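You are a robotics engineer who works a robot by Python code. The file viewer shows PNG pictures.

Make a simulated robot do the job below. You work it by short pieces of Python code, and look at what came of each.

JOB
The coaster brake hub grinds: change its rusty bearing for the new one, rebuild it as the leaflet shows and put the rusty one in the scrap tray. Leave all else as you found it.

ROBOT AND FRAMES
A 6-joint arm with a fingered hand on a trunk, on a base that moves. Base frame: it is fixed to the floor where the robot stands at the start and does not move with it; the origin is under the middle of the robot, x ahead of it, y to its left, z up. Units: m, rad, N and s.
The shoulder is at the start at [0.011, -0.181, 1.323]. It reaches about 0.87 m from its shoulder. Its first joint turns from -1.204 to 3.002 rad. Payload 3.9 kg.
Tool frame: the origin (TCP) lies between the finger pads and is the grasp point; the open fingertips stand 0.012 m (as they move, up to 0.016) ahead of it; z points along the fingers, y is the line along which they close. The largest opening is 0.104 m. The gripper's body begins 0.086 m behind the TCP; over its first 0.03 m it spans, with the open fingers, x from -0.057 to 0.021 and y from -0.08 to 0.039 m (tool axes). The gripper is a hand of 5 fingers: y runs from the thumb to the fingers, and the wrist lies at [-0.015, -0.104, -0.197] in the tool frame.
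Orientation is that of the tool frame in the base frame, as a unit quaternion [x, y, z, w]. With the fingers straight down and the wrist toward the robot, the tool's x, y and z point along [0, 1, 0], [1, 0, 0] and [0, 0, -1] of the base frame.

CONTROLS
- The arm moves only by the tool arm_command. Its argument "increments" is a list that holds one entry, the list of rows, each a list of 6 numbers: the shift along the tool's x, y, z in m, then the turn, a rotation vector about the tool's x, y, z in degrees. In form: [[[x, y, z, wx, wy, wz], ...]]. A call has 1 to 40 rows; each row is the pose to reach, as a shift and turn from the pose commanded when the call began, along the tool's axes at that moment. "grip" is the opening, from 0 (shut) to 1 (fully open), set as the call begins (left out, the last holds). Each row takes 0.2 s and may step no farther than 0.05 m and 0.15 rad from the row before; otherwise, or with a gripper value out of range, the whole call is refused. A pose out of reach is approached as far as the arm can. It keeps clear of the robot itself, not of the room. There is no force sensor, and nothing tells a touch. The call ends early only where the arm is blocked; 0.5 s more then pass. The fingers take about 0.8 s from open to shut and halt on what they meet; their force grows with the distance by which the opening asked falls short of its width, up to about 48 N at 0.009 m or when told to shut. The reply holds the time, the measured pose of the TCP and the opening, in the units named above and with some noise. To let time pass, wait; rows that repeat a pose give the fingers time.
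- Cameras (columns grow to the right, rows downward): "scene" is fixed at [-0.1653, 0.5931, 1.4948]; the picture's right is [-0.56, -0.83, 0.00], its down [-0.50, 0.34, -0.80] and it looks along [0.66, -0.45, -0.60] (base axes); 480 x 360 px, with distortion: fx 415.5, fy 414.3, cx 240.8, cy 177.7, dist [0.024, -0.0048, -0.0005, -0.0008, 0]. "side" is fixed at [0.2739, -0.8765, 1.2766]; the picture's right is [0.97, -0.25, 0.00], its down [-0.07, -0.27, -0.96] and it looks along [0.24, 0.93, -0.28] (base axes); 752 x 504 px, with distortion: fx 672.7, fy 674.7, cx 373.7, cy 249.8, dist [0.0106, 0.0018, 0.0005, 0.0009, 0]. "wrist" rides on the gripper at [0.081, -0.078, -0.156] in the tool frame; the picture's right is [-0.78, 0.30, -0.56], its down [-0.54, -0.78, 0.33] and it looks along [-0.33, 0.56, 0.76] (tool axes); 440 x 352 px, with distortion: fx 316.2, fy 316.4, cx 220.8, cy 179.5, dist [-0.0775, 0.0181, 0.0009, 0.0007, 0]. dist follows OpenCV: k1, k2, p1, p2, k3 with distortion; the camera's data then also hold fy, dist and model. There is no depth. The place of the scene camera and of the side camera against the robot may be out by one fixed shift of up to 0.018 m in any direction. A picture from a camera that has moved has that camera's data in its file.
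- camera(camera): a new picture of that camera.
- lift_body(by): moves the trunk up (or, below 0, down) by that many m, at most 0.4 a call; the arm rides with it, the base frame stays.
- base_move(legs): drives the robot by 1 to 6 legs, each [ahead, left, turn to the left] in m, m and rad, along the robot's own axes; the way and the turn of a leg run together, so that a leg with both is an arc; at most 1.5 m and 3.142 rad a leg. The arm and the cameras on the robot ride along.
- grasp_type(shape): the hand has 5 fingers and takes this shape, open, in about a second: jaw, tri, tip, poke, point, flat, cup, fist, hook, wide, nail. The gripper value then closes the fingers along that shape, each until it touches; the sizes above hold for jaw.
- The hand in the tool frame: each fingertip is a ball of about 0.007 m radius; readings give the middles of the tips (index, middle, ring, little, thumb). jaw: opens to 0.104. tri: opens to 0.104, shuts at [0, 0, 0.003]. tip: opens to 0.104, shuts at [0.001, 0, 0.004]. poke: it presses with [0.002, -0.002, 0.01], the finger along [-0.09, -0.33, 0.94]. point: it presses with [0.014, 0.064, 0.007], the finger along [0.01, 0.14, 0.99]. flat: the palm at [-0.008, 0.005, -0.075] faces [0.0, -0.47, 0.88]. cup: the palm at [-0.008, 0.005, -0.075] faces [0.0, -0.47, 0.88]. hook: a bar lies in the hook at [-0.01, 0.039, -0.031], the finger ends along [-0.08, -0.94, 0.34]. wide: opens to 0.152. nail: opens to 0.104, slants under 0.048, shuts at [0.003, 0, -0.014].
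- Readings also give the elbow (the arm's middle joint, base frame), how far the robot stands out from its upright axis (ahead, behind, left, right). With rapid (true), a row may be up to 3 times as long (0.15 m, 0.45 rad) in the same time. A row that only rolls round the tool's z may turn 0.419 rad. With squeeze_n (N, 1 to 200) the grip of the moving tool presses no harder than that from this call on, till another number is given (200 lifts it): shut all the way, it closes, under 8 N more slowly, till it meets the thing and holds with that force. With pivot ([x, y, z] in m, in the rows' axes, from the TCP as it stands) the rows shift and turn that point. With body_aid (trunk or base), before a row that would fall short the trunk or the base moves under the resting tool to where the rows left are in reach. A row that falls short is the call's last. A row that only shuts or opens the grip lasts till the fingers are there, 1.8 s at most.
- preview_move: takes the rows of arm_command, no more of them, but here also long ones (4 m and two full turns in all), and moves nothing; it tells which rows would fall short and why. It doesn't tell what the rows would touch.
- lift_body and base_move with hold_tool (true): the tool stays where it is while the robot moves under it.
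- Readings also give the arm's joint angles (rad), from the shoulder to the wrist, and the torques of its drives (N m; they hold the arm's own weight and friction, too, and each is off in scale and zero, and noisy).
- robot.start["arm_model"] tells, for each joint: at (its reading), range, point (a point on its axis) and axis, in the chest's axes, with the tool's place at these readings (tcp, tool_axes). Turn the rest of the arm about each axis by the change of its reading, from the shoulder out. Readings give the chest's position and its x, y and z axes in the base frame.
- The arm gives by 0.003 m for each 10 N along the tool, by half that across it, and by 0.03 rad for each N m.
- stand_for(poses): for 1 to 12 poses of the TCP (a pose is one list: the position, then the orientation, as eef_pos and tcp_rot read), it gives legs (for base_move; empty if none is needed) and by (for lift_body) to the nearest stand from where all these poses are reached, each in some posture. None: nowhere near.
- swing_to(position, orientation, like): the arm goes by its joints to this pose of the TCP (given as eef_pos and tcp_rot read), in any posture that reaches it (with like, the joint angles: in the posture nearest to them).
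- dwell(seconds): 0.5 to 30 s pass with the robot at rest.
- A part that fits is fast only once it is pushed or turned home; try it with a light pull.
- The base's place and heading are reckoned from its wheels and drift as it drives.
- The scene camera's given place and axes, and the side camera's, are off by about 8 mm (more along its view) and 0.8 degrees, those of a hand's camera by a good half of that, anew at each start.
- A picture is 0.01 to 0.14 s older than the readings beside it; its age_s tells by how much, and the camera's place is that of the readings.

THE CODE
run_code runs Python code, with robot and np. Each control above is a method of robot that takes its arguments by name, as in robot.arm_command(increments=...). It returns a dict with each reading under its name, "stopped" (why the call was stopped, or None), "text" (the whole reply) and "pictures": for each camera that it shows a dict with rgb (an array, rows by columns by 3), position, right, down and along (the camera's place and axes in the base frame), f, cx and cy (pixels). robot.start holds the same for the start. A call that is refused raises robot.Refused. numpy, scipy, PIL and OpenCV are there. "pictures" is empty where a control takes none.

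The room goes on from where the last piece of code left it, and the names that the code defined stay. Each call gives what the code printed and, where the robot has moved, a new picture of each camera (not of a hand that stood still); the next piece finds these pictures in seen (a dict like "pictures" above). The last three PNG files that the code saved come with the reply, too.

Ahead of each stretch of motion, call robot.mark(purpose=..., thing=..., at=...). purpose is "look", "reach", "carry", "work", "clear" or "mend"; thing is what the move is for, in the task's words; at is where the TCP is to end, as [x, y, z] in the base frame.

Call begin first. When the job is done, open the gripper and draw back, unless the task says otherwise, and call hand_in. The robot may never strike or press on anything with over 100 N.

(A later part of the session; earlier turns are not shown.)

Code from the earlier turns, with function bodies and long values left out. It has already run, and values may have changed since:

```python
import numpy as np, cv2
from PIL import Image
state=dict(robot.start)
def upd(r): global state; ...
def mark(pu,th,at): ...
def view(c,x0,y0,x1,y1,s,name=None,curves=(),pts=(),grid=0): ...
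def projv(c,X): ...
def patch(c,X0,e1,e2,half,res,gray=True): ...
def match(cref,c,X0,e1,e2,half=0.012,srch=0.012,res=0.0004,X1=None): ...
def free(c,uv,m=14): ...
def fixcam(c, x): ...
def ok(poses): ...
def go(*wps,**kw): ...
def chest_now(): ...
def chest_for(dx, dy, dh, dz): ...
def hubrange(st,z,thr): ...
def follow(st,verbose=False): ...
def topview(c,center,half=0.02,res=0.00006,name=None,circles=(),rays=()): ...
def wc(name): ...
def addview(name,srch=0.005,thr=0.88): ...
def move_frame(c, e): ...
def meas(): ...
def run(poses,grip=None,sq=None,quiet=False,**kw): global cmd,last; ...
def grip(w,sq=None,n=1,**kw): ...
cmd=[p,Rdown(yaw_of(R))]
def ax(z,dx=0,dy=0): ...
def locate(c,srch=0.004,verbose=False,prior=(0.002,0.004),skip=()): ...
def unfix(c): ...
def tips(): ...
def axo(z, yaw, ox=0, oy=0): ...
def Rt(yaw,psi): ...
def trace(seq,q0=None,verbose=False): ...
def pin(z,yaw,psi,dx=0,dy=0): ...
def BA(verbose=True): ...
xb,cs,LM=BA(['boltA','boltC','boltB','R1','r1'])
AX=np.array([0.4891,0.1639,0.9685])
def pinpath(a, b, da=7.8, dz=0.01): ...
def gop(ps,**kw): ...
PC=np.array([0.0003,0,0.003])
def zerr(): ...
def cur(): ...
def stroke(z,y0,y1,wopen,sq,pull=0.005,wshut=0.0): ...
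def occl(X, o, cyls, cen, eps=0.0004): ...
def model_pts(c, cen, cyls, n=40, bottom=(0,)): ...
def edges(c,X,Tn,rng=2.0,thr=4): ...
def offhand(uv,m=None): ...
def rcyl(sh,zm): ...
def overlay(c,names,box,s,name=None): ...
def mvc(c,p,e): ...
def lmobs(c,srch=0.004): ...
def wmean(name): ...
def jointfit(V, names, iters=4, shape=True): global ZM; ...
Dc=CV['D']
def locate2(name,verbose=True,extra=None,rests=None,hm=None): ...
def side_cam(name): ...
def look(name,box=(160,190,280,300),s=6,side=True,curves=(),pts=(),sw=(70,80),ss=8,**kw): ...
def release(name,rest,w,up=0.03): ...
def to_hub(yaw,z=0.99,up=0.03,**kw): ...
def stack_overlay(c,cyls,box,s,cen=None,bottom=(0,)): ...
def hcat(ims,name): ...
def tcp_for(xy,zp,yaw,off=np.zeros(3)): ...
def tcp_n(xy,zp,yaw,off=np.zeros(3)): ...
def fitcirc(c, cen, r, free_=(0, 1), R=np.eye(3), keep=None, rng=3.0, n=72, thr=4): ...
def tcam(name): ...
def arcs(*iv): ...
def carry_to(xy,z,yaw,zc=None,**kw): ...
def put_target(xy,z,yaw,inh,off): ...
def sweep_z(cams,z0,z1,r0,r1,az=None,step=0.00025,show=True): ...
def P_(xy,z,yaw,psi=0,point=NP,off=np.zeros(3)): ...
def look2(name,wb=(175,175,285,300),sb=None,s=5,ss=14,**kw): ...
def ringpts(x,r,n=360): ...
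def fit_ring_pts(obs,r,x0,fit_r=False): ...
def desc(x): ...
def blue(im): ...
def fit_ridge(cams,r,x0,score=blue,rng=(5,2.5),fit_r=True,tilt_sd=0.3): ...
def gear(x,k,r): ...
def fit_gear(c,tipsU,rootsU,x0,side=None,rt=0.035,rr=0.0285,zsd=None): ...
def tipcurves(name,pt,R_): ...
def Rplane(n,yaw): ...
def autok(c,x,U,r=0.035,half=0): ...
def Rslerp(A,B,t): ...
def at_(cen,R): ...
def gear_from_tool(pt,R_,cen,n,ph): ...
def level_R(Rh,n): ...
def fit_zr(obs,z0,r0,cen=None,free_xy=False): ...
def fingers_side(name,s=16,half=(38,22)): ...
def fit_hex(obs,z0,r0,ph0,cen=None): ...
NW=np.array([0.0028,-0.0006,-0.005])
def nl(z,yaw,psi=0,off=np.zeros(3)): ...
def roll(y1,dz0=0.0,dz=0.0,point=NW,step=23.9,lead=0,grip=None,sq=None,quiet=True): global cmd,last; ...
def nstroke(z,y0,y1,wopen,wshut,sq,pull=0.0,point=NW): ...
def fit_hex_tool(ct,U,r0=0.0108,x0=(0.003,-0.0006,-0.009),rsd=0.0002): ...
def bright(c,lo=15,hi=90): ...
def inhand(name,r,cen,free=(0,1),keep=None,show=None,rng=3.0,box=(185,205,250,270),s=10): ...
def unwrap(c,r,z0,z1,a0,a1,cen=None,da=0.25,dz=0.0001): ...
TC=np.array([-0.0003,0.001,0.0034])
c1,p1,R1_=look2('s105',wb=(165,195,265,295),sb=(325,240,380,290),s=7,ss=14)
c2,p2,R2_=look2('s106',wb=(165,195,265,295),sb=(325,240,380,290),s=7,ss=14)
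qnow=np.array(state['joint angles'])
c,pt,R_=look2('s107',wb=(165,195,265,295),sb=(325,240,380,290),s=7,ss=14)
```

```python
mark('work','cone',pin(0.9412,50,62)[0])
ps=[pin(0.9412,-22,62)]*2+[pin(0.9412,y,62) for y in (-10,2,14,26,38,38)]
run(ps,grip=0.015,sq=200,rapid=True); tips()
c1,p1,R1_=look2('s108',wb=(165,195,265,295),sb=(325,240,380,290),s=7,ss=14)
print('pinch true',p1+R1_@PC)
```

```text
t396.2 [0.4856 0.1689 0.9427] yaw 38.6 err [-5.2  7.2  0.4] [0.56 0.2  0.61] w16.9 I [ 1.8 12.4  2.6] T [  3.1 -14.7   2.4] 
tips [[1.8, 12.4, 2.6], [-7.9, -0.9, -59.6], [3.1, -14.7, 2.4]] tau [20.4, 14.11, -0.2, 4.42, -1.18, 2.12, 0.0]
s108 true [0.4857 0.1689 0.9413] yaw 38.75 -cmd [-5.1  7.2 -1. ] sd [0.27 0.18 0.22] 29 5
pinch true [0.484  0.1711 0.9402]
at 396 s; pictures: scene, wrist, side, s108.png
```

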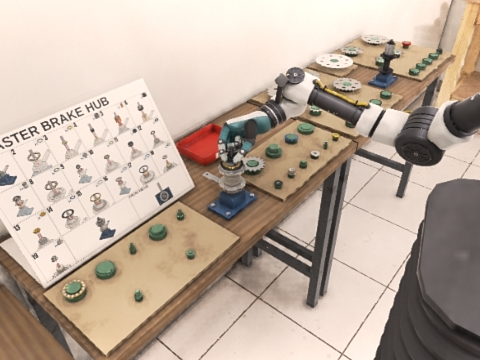

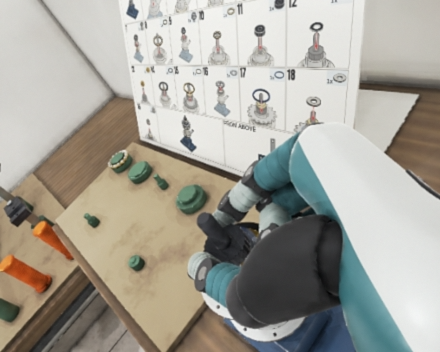

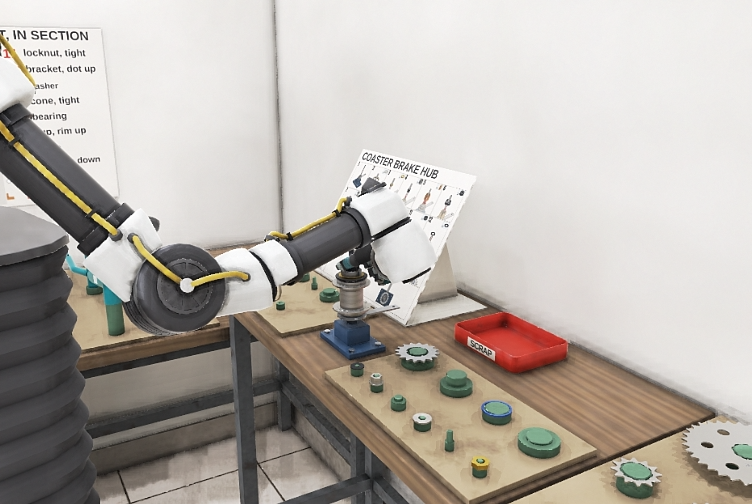

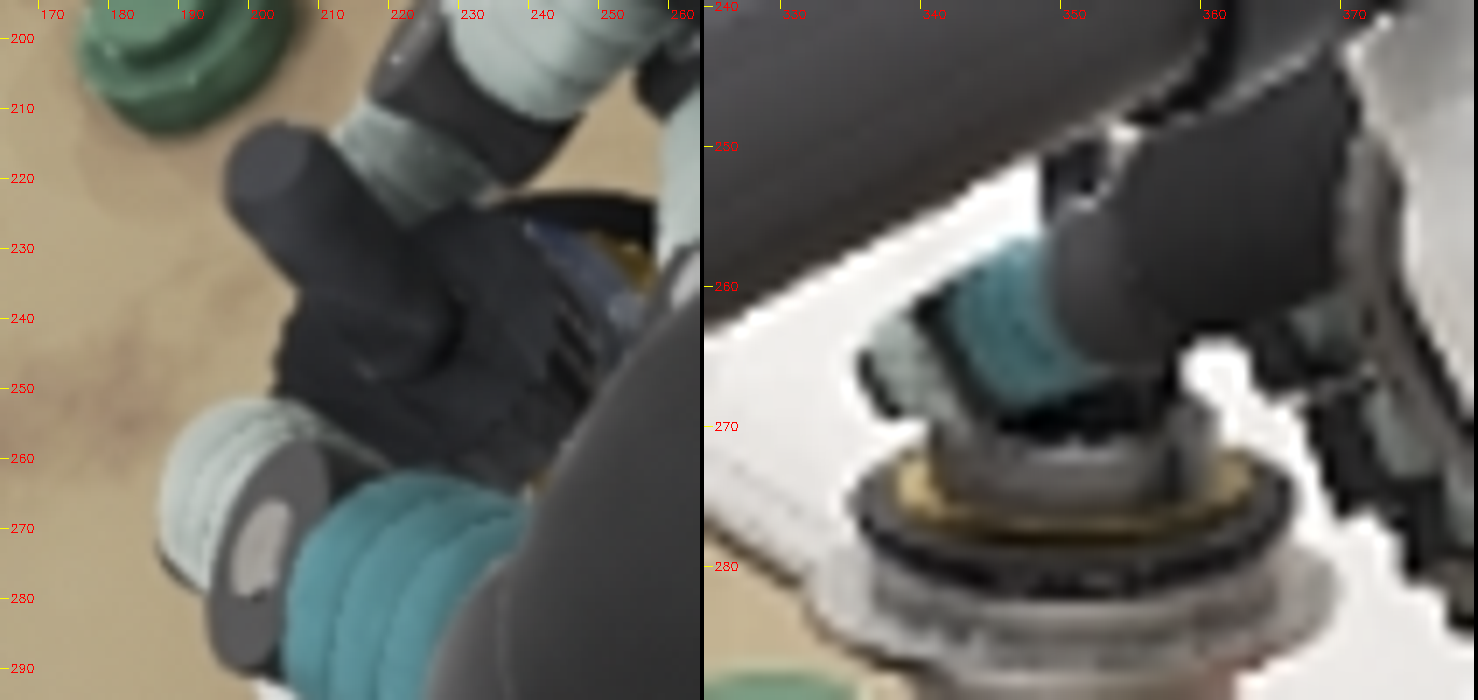

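```python
grip(0.032,200,quiet=True); grip(0.022,200); tips()
c1,p1,R1_=look2('s109',wb=(165,195,265,295),sb=(325,240,380,290),s=7,ss=14)
gop([pin(0.9412,45.2,62)])
c2,p2,R2_=look2('s110',wb=(165,195,265,295),sb=(325,240,380,290),s=7,ss=14); tips()
c0,_,_=locate2('s108',verbose=False)
Image.fromarray(np.concatenate([unwrap(bright(c_,15,100),0.0124,0.933,0.948,220,380,da=0.15) for c_ in (c0,c1,c2)],0)).save('f1.png')
hcat([view(bright(tcam(k),15,100),195,215,255,275,12,grid=5) for k in ('s109','s110')],'f2.png')
```

```text
t398.7 [0.4899 0.1632 0.9424] yaw 38.2 err [-1.   1.5  0.1] [0.09 0.13 0.22] w23.5 I [-0.3 15.9  3.3] T [  0.2 -17.4   1.5] 
tips [[-0.3, 15.9, 3.3], [-8.0, -3.0, -53.7], [0.2, -17.4, 1.5]] tau [17.55, 6.42, -0.12, 5.19, 0.19, 0.54, -0.02]
s109 true [0.4911 0.1623 0.9418] yaw 38.35 -cmd [ 0.3  0.6 -0.6] sd [0.26 0.18 0.23] 29 6
t399.5 [0.4909 0.163  0.9425] yaw 45.1 err [-0.2  1.1  0.1] [ 0.3   0.3  -0.15] w23.1 I [ 0.  16.7  3.3] T [  1.  -19.4   2.6] 
s110 true [0.4913 0.1625 0.9417] yaw 45.12 -cmd [ 0.3  0.6 -0.7] sd [0.24 0.19 0.23] 24 5
tips [[0.0, 16.7, 3.3], [-8.0, -2.1, -57.5], [1.0, -19.4, 2.6]] tau [17.59, 6.41, -0.2, 5.49, 0.21, 0.33, 0.0]
at 399 s; pictures: scene, wrist, side, s110.png, f1.png, f2.png
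```

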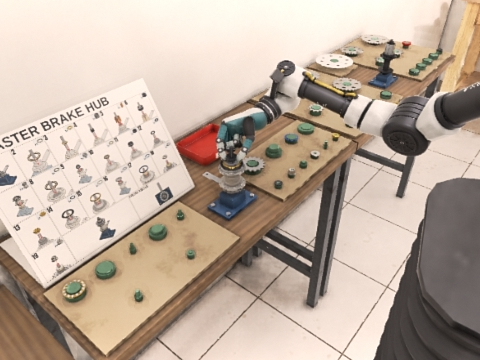

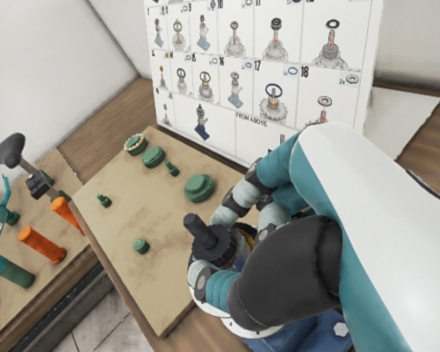

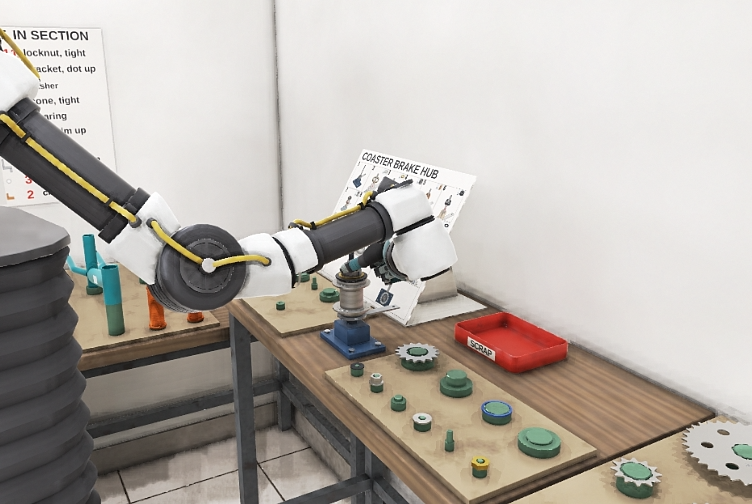

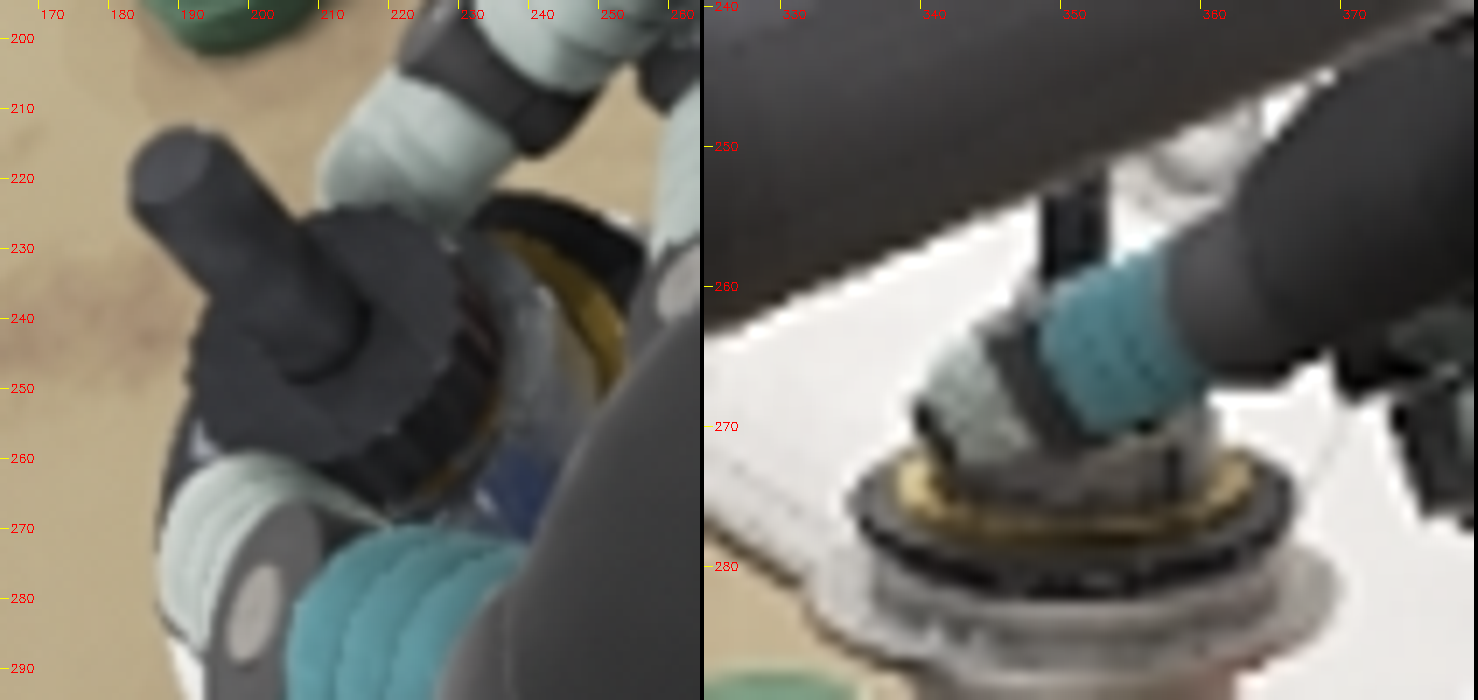

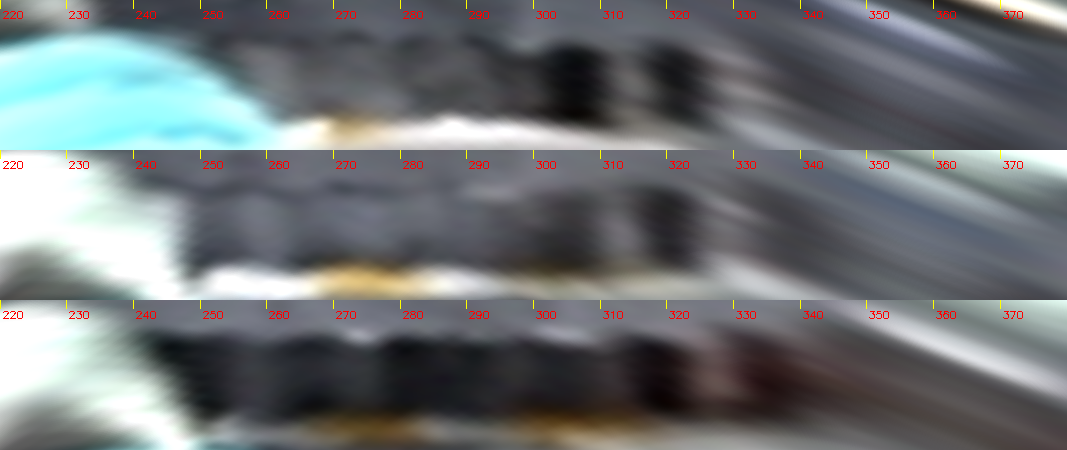

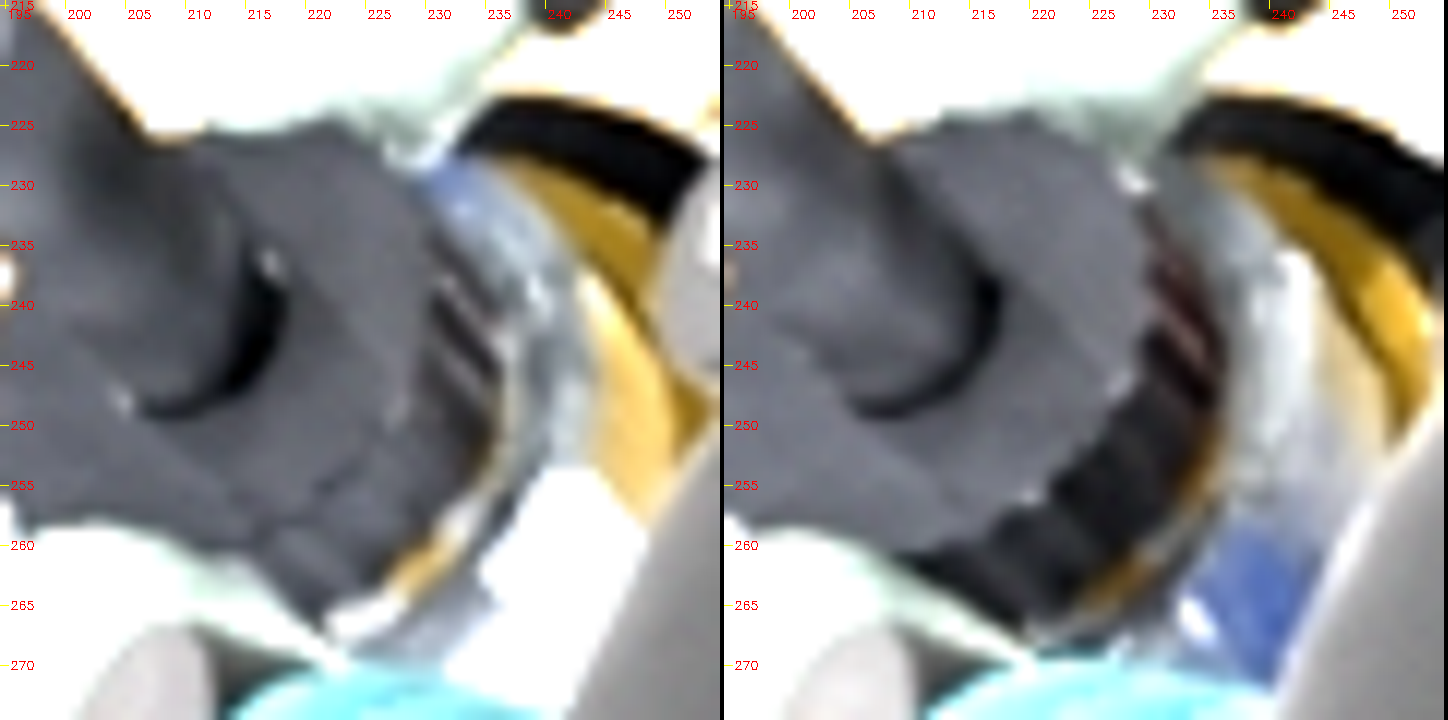

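```python
grip(0.0185,200); tips()
c1,p1,R1_=look2('s111',wb=(165,195,265,295),sb=(325,240,380,290),s=7,ss=14)
gop([pin(0.9412,52.7,62)])
c2,p2,R2_=look2('s112',wb=(165,195,265,295),sb=(325,240,380,290),s=7,ss=14); tips()
Image.fromarray(np.concatenate([unwrap(bright(c_,15,100),0.0124,0.933,0.948,220,380,da=0.15) for c_ in (c1,c2)],0)).save('f1.png')
hcat([view(bright(tcam(k),15,100),195,215,255,275,12,grid=5) for k in ('s111','s112')],'f2.png')
```

```text
t400.2 [0.4907 0.1631 0.9427] yaw 45.0 err [-0.4  1.1  0.4] [ 0.28  0.26 -0.21] w21.0 I [ 0.4 17.7  4.3] T [  0.6 -17.7   3. ] 
tips [[0.4, 17.7, 4.3], [-7.0, -1.2, -58.7], [0.6, -17.7, 3.0]] tau [18.34, 6.33, -0.06, 5.11, 0.1, 0.34, -0.09]
s111 true [0.491  0.1624 0.9419] yaw 45.04 -cmd [-0.1  0.5 -0.4] sd [0.24 0.19 0.24] 25 5
t401.0 [0.492  0.1625 0.9422] yaw 52.7 err [ 0.7  0.3 -0.2] [ 0.25  0.33 -0.05] w22.4 I [-0.4 16.1  2.9] T [  1.9 -19.1   2.8] 
s112 true [0.4922 0.1626 0.9414] yaw 52.86 -cmd [ 0.9  0.4 -1. ] sd [0.31 0.23 0.28] 24 5
tips [[-0.4, 16.1, 2.9], [-7.0, -1.2, -58.7], [1.9, -19.1, 2.8]] tau [19.4, 5.74, -0.02, 5.43, 0.21, 0.25, -0.03]
at 401 s; pictures: scene, wrist, side, s112.png, f1.png, f2.png
```

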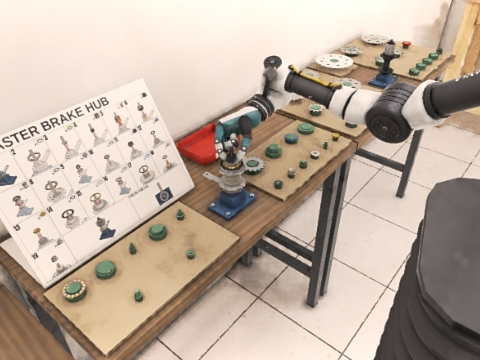

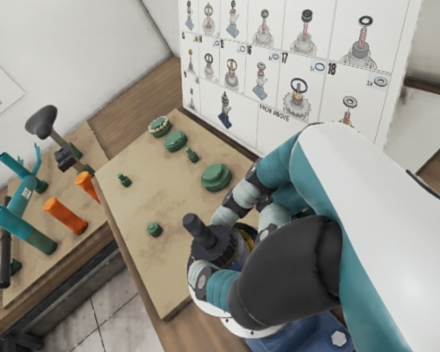

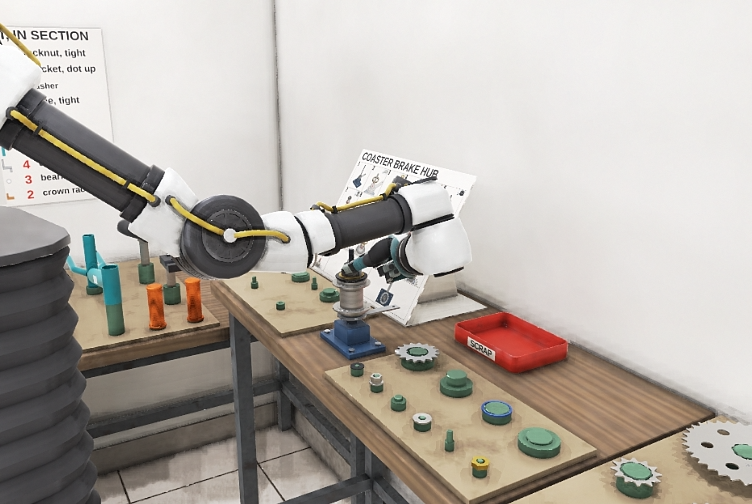

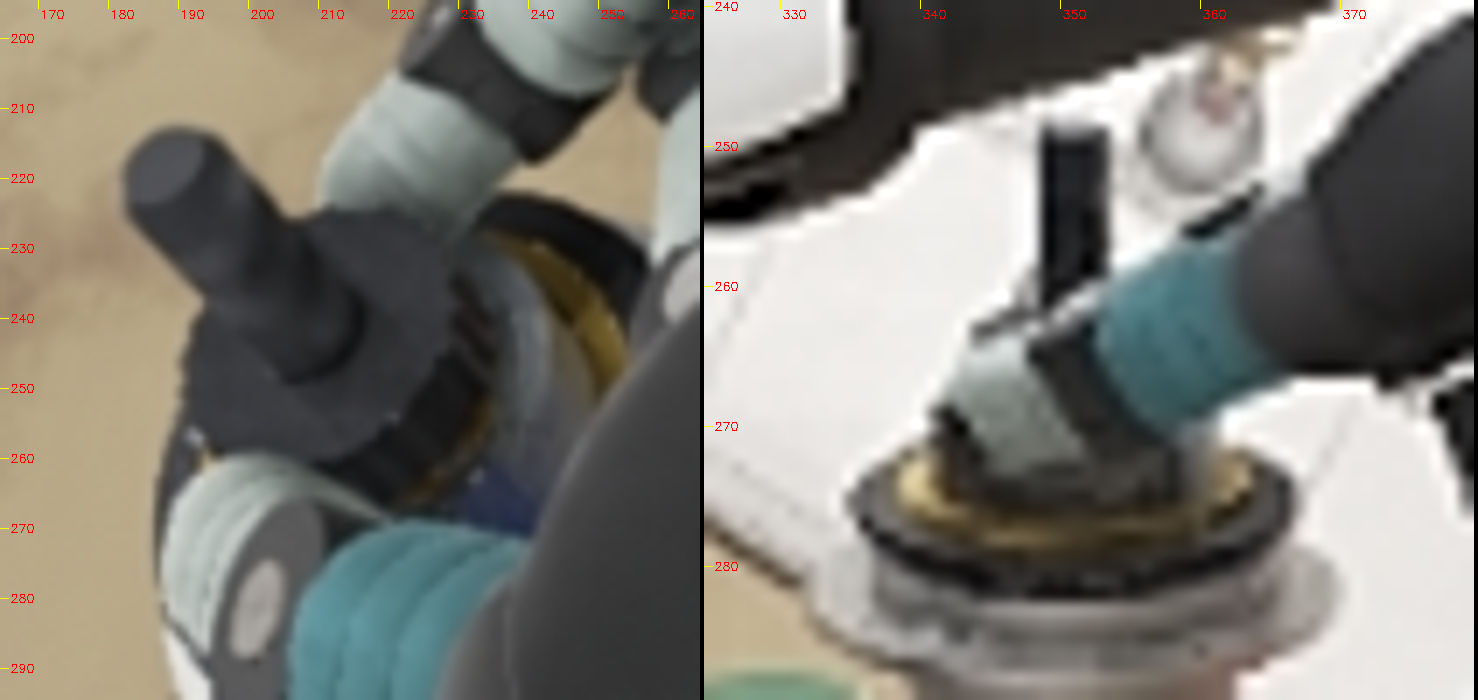

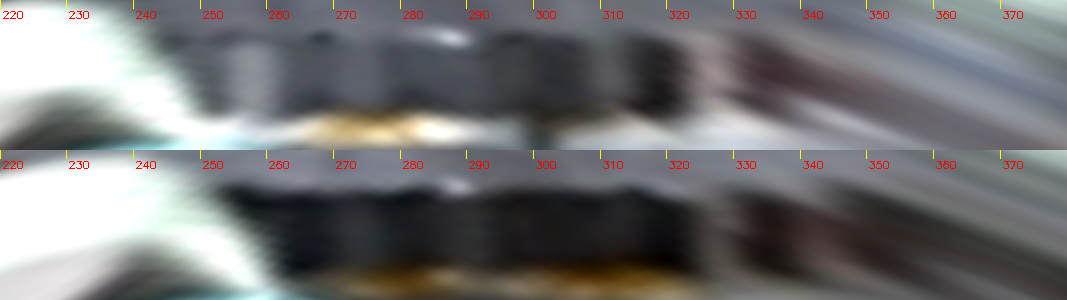

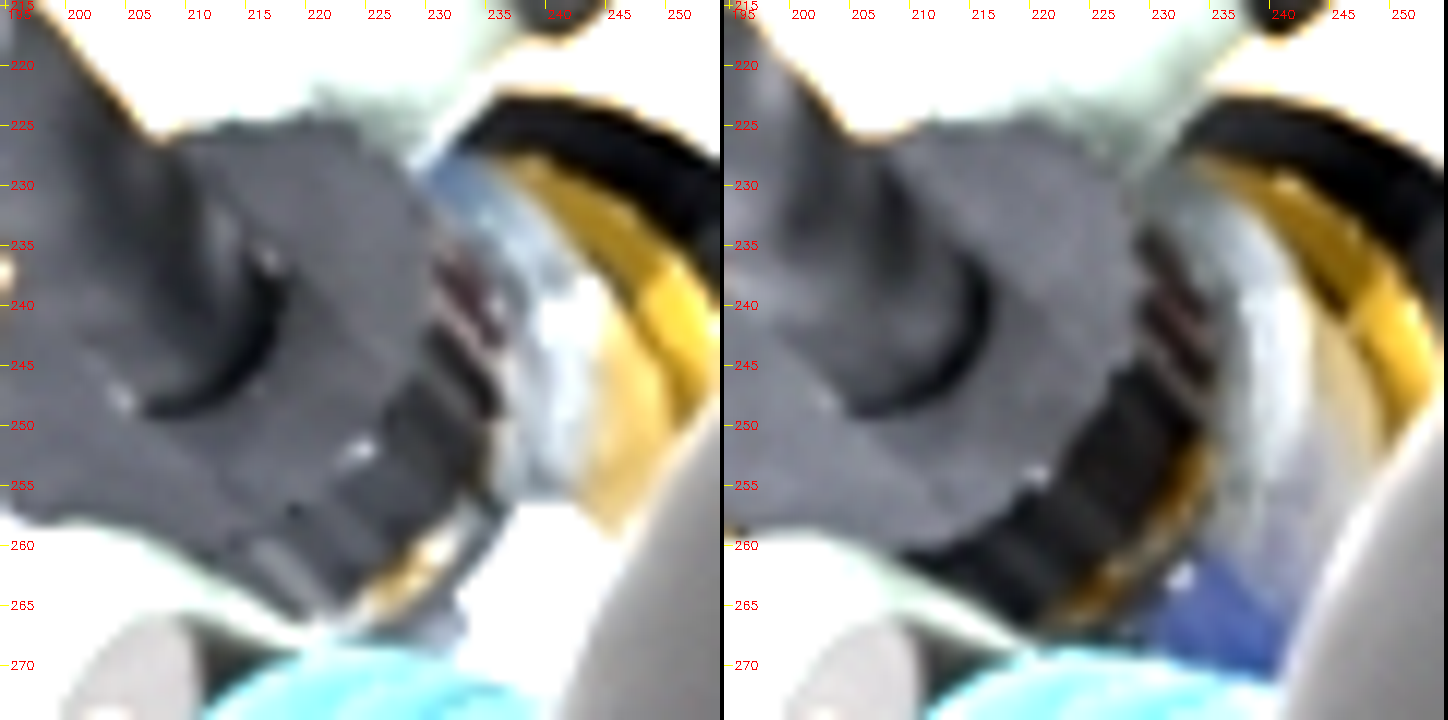

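```python
gop([pin(0.9442,52.7,62),pin(0.9472,52.7,62)],grip=0.0152,sq=200)
c2,p2,R2_=look2('s113',wb=(165,195,265,295),sb=(325,240,380,290),s=7,ss=14); tips()
hcat([view(side_cam(k),338,245,364,278,24,grid=5) for k in ('s112','s113')],'f2.png')
```

```text
t401.9 [0.4894 0.1619 0.9474] yaw 52.8 err [-2.  -0.3 -1. ] [0.07 0.48 0.13] w20.1 I [6.9 8.6 1.4] T [ -2.1 -17.9   2.6] 
s113 true [0.4906 0.1621 0.9464] yaw 52.89 -cmd [-0.7 -0.1 -1.9] sd [0.3  0.21 0.29] 23 5
tips [[6.9, 8.6, 1.4], [-7.0, -1.2, -58.7], [-2.1, -17.9, 2.6]] tau [24.33, 5.35, -0.12, 6.93, 1.12, 2.68, 0.18]
at 402 s; pictures: scene, wrist, side, s113.png, f2.png
```

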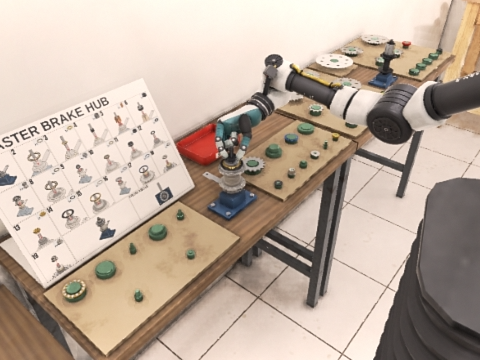

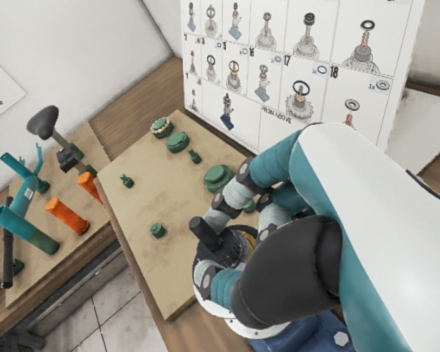

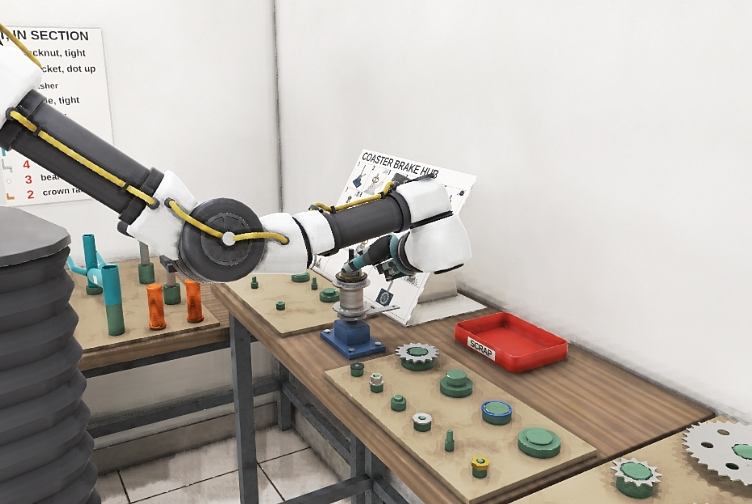

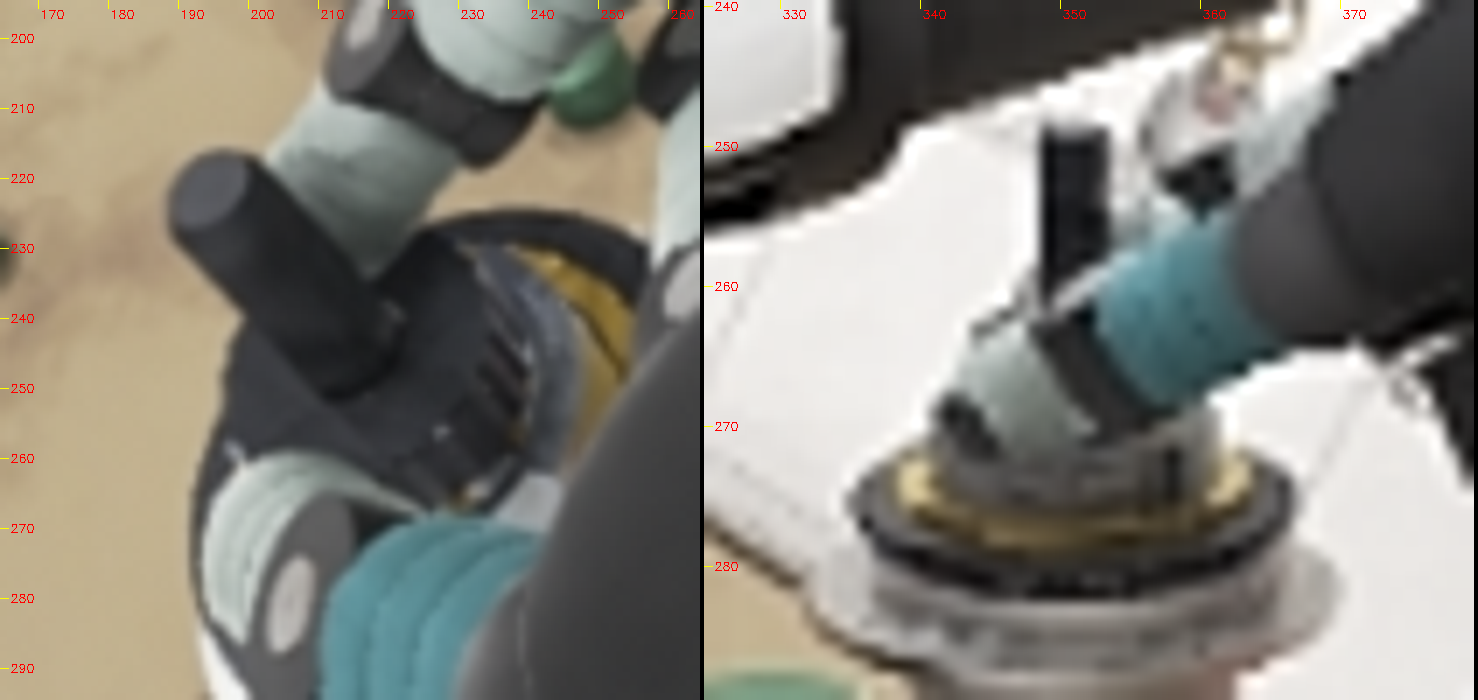

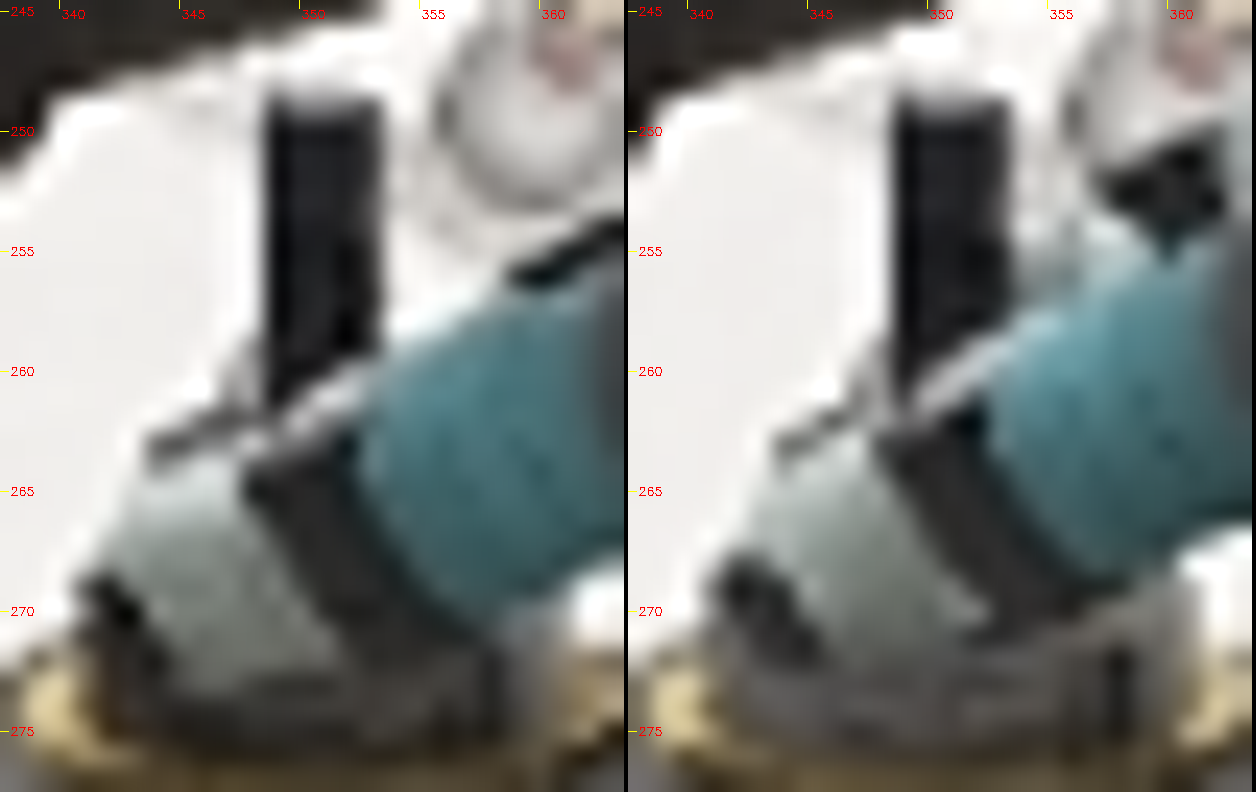

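```python
mark('mend','cone',P_(AX,0.9405,-2,0,NW)[0])
grip(0.036,200,quiet=True)
gop(pinpath(cur(),(0.962,45,52))+pinpath((0.962,45,52),(0.974,-2,0)),quiet=True)
upd(robot.grasp_type(shape='nail'))
NC=np.array([0.0040,-0.0007,-0.0057])
go((*P_(AX,0.965,-2,0,NC),0.003),grip=0.030,sq=200,quiet=True)
go((*P_(AX,0.947,-2,0,NC),0.009),(*P_(AX,0.9400,-2,0,NC),0.004))
c,pt,R_=look2('s114',wb=(175,195,275,295),sb=(325,240,380,290),s=7,ss=14); tips()
print('nail edge true',pt+R_@NC)
```

```text
t410.0 [0.4901 0.1588 0.9322] yaw -1.7 err [ 0.5 -1.1 -2.1] [-0.21  0.07  0.34] w28.9 I [  1.7  22.4 -12.6] T [  1.5 -23.4 -14.5] 
s114 true [0.49   0.1605 0.9338] yaw -1.63 -cmd [ 0.3  0.7 -0.5] sd [0.22 0.35 0.38] 11 1
tips [[1.7, 22.4, -12.6], [-8.6, -3.9, -46.7], [1.5, -23.4, -14.5]] tau [17.28, -1.23, -0.04, 5.8, -0.9, 0.94, 0.03]
nail edge true [0.4894 0.1646 0.9395]
at 410 s; pictures: scene, wrist, side, s114.png
```

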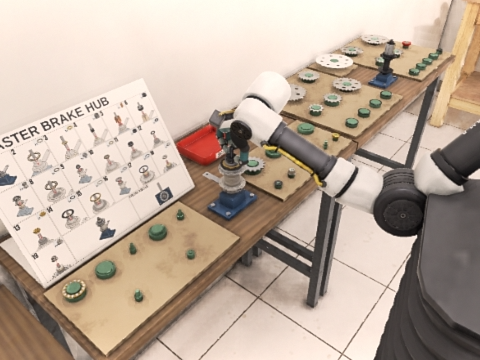

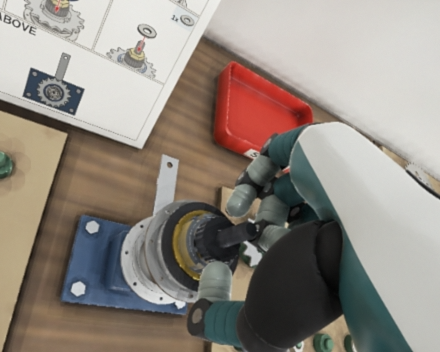

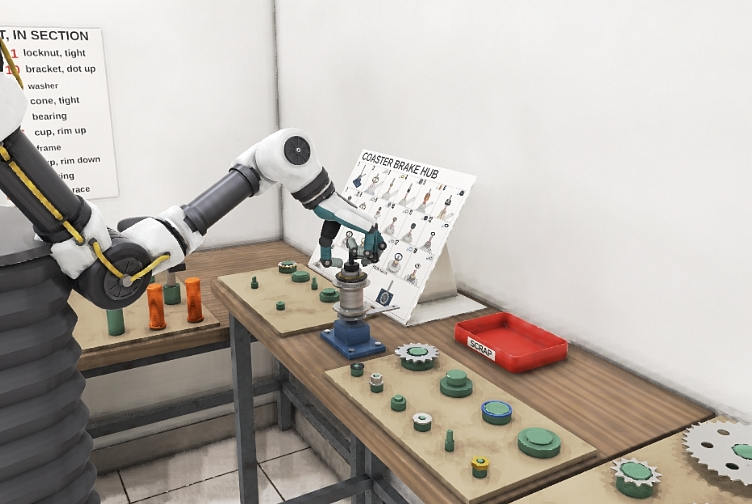

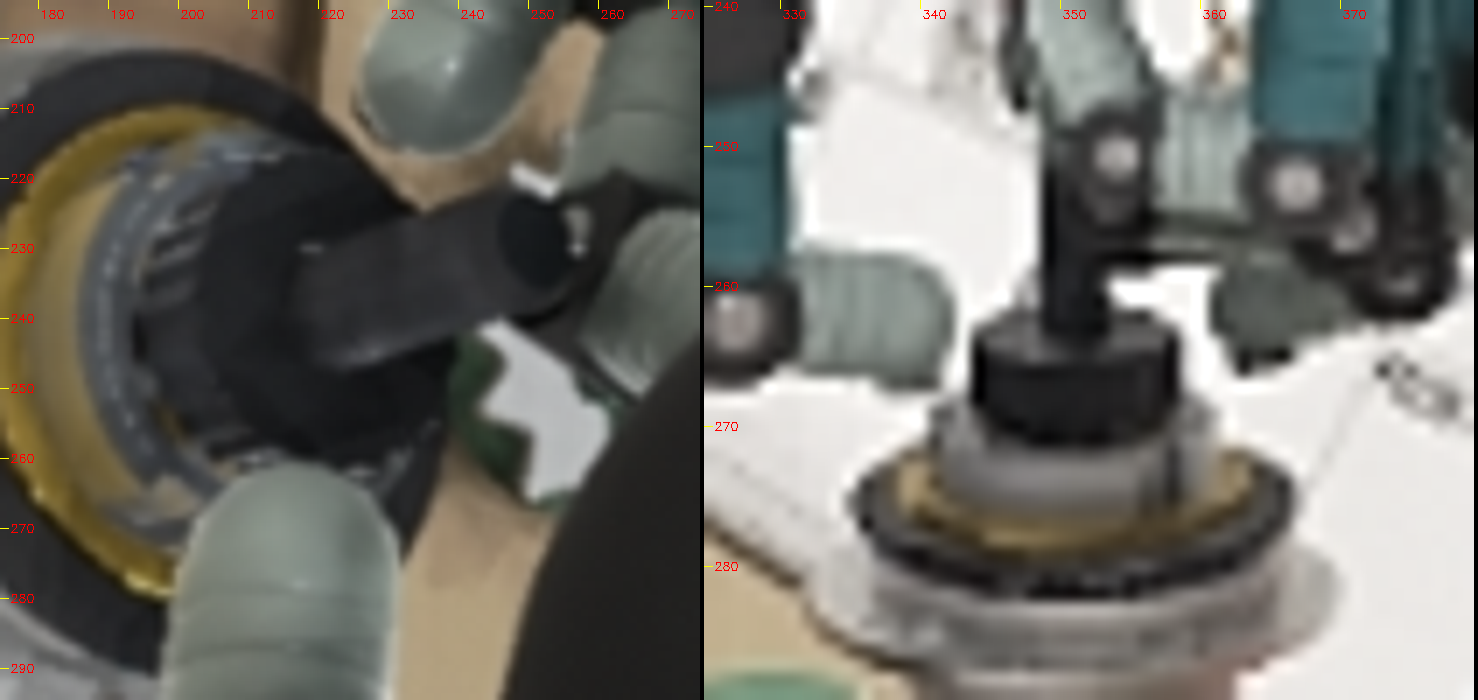

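```python
mark('work','cone',cmd[0])
grip(0.0135,200); tips()
cs=[look2('s115')[0]]
for k,y in (('s116',5.5),('s117',13)):
    roll(y,point=NC,quiet=False); cs.append(look2(k,wb=(175,195,275,295),sb=(325,240,380,290),s=7,ss=14)[0])
Image.fromarray(np.concatenate([unwrap(bright(c_,15,100),0.0124,0.933,0.948,50,210,da=0.15) for c_ in cs],0)).save('f1.png')
hcat([view(bright(tcam(k),15,130),185,205,245,275,9,grid=5) for k in ('s115','s116','s117')],'f2.png')
```

```text
t411.1 [0.4902 0.1589 0.9327] yaw -1.7 err [ 0.5 -1.  -1.6] [-0.18  0.01  0.34] w20.0 I [  3.4  16.4 -14. ] T [  1.4 -19.5 -15.7] 
tips [[3.4, 16.4, -14.0], [-9.1, -3.6, -48.8], [1.4, -19.5, -15.7]] tau [17.35, -1.79, -0.14, 5.05, -0.81, 0.74, -0.01]
s115 true [0.49   0.1606 0.9343] yaw -1.65 -cmd [0.3 0.7 0. ] sd [0.23 0.28 0.34] 11 1
t411.8 z 0.9400 yaw 5.6 err [ 0.8 -0.7 -0.5] zerr -0.1 w19.3 I [  3.4  16.4 -14. ] T [  3.3 -19.3 -15.4] tau1 16.65 
Traceback (most recent call last):
  File "code176", line 5, in <module>
    roll(y,point=NC,quiet=False); cs.append(look2(k,wb=(175,195,275,295),sb=(325,240,380,290),s=7,ss=14)[0])
                                            ~~~~~^^^^^^^^^^^^^^^^^^^^^^^^^^^^^^^^^^^^^^^^^^^^^^^^^^^^^^^
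  File "code77", line 5, in look2
    d=snap(name,('wrist','side'),n=4); c,pt,R_=locate2(name,**kw); cd=side_cam(name)
                                               ~~~~~~~^^^^^^^^^^^
  File "code64", line 5, in locate2
    c0,p=wmean(name); X,U=lmobs(c0); e=np.zeros(6)
                          ~~~~~^^^^
  File "code63", line 10, in lmobs
    o,v=ray(cs[rv],OBS[k][rv]); nn=np.cross(e1,e2); X0=o+v*((LM[k]-o)@nn)/(v@nn)
            ~~^^^^
TypeError: list indices must be integers or slices, not str
at 412 s; pictures: scene, wrist, side, s115.png
```

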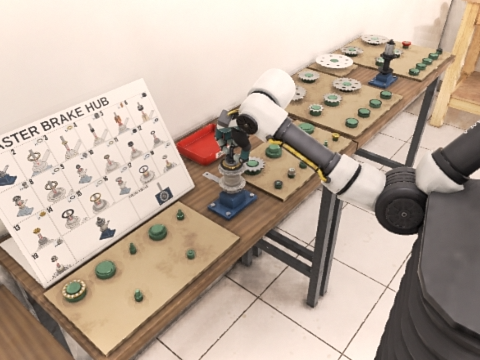

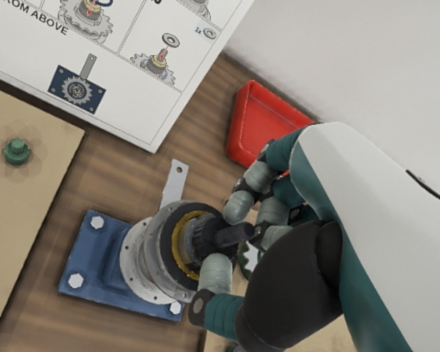

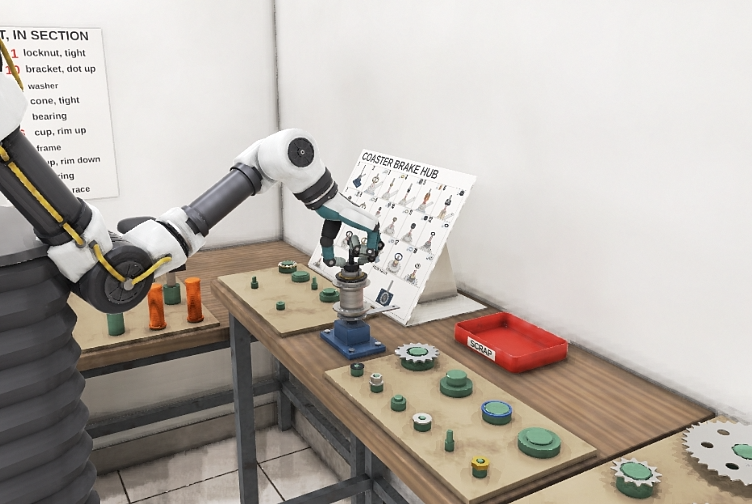

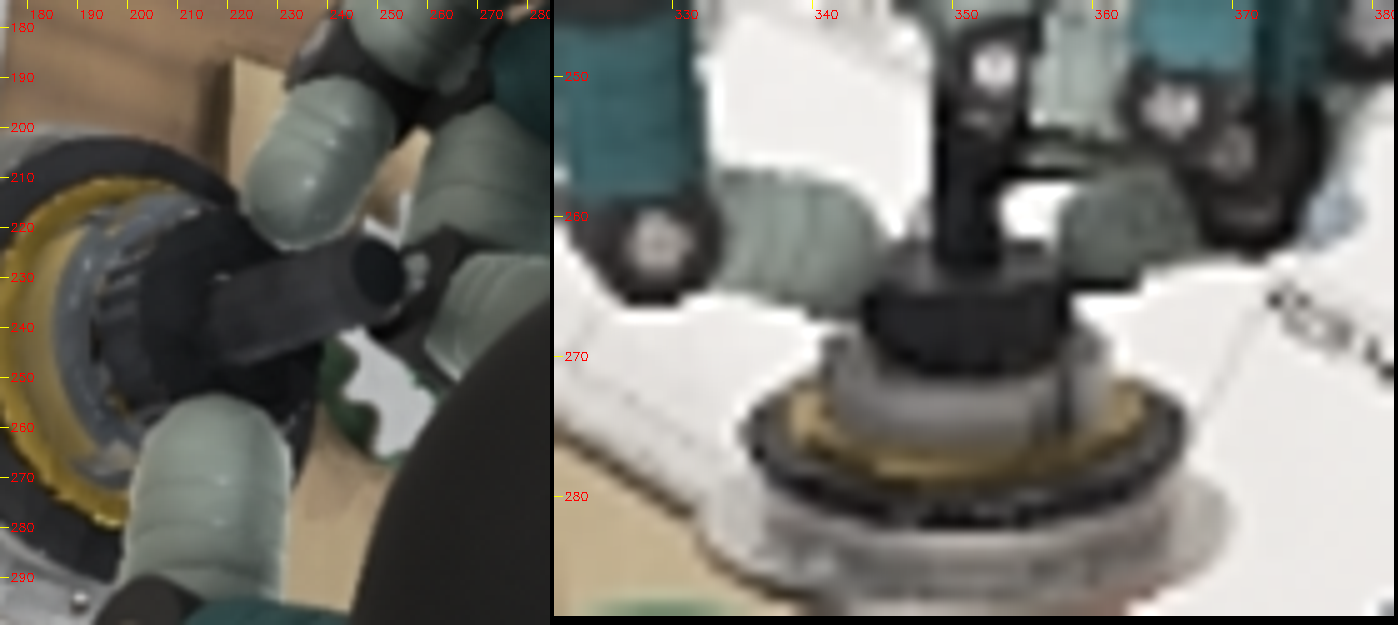

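```python
cc115=cs[0]
cs={}
x_,cs_new,LM_new=BA(verbose=[])
print(max(np.abs(LM_new[k]-LM[k]).max() for k in LM_new if k in LM), np.abs(x_[:6]-xb[:6]).max(), cs_new['D']['position']-Dc['position'])
cs=cs_new; CS_BACKUP=dict(cs_new)
c116=locate2('s116')[0]
Image.fromarray(np.concatenate([unwrap(bright(c_,15,100),0.0124,0.933,0.948,50,210,da=0.15) for c_ in (cc115,c116)],0)).save('f1.png')
hcat([view(bright(tcam(k),15,130),185,205,245,275,11,grid=5) for k in ('s115','s116')],'f2.png')
```

```text
chi2 135/514 wrist [ 0.96 -2.49  6.15] [-0.06 -0.16  0.16] sd [0.4  0.37 0.8 ] [0.08 0.09 0.15] frames [ 0.4  0.4 -0.1  0.   0.2 -0.2]
rms {'s2': 0.07, 's3': 0.05, 's4': 0.05, 'S': 0.2, 'D': 0.17, 's5': 0.05, 's6': 0.11, 's9': 0.06, 's8': 0.08, 's10': 0.04, 's13': 0.03, 's17': 0.04}
tips [[0.0, 0.6], [-0.1, -1.0], [0.1, 1.7], [-0.7, -0.0], [-0.1, -1.4], [-0.9, -1.8]]
2.362573470193752e-10 1.211089960956313e-10 [-0.0003 -0.0025  0.0029]
s116 true [0.4904 0.1604 0.935 ] yaw 5.63 -cmd [0.2 0.4 0.7] sd [0.24 0.19 0.32] 12 1
at 412 s; pictures: f1.png, f2.png
```

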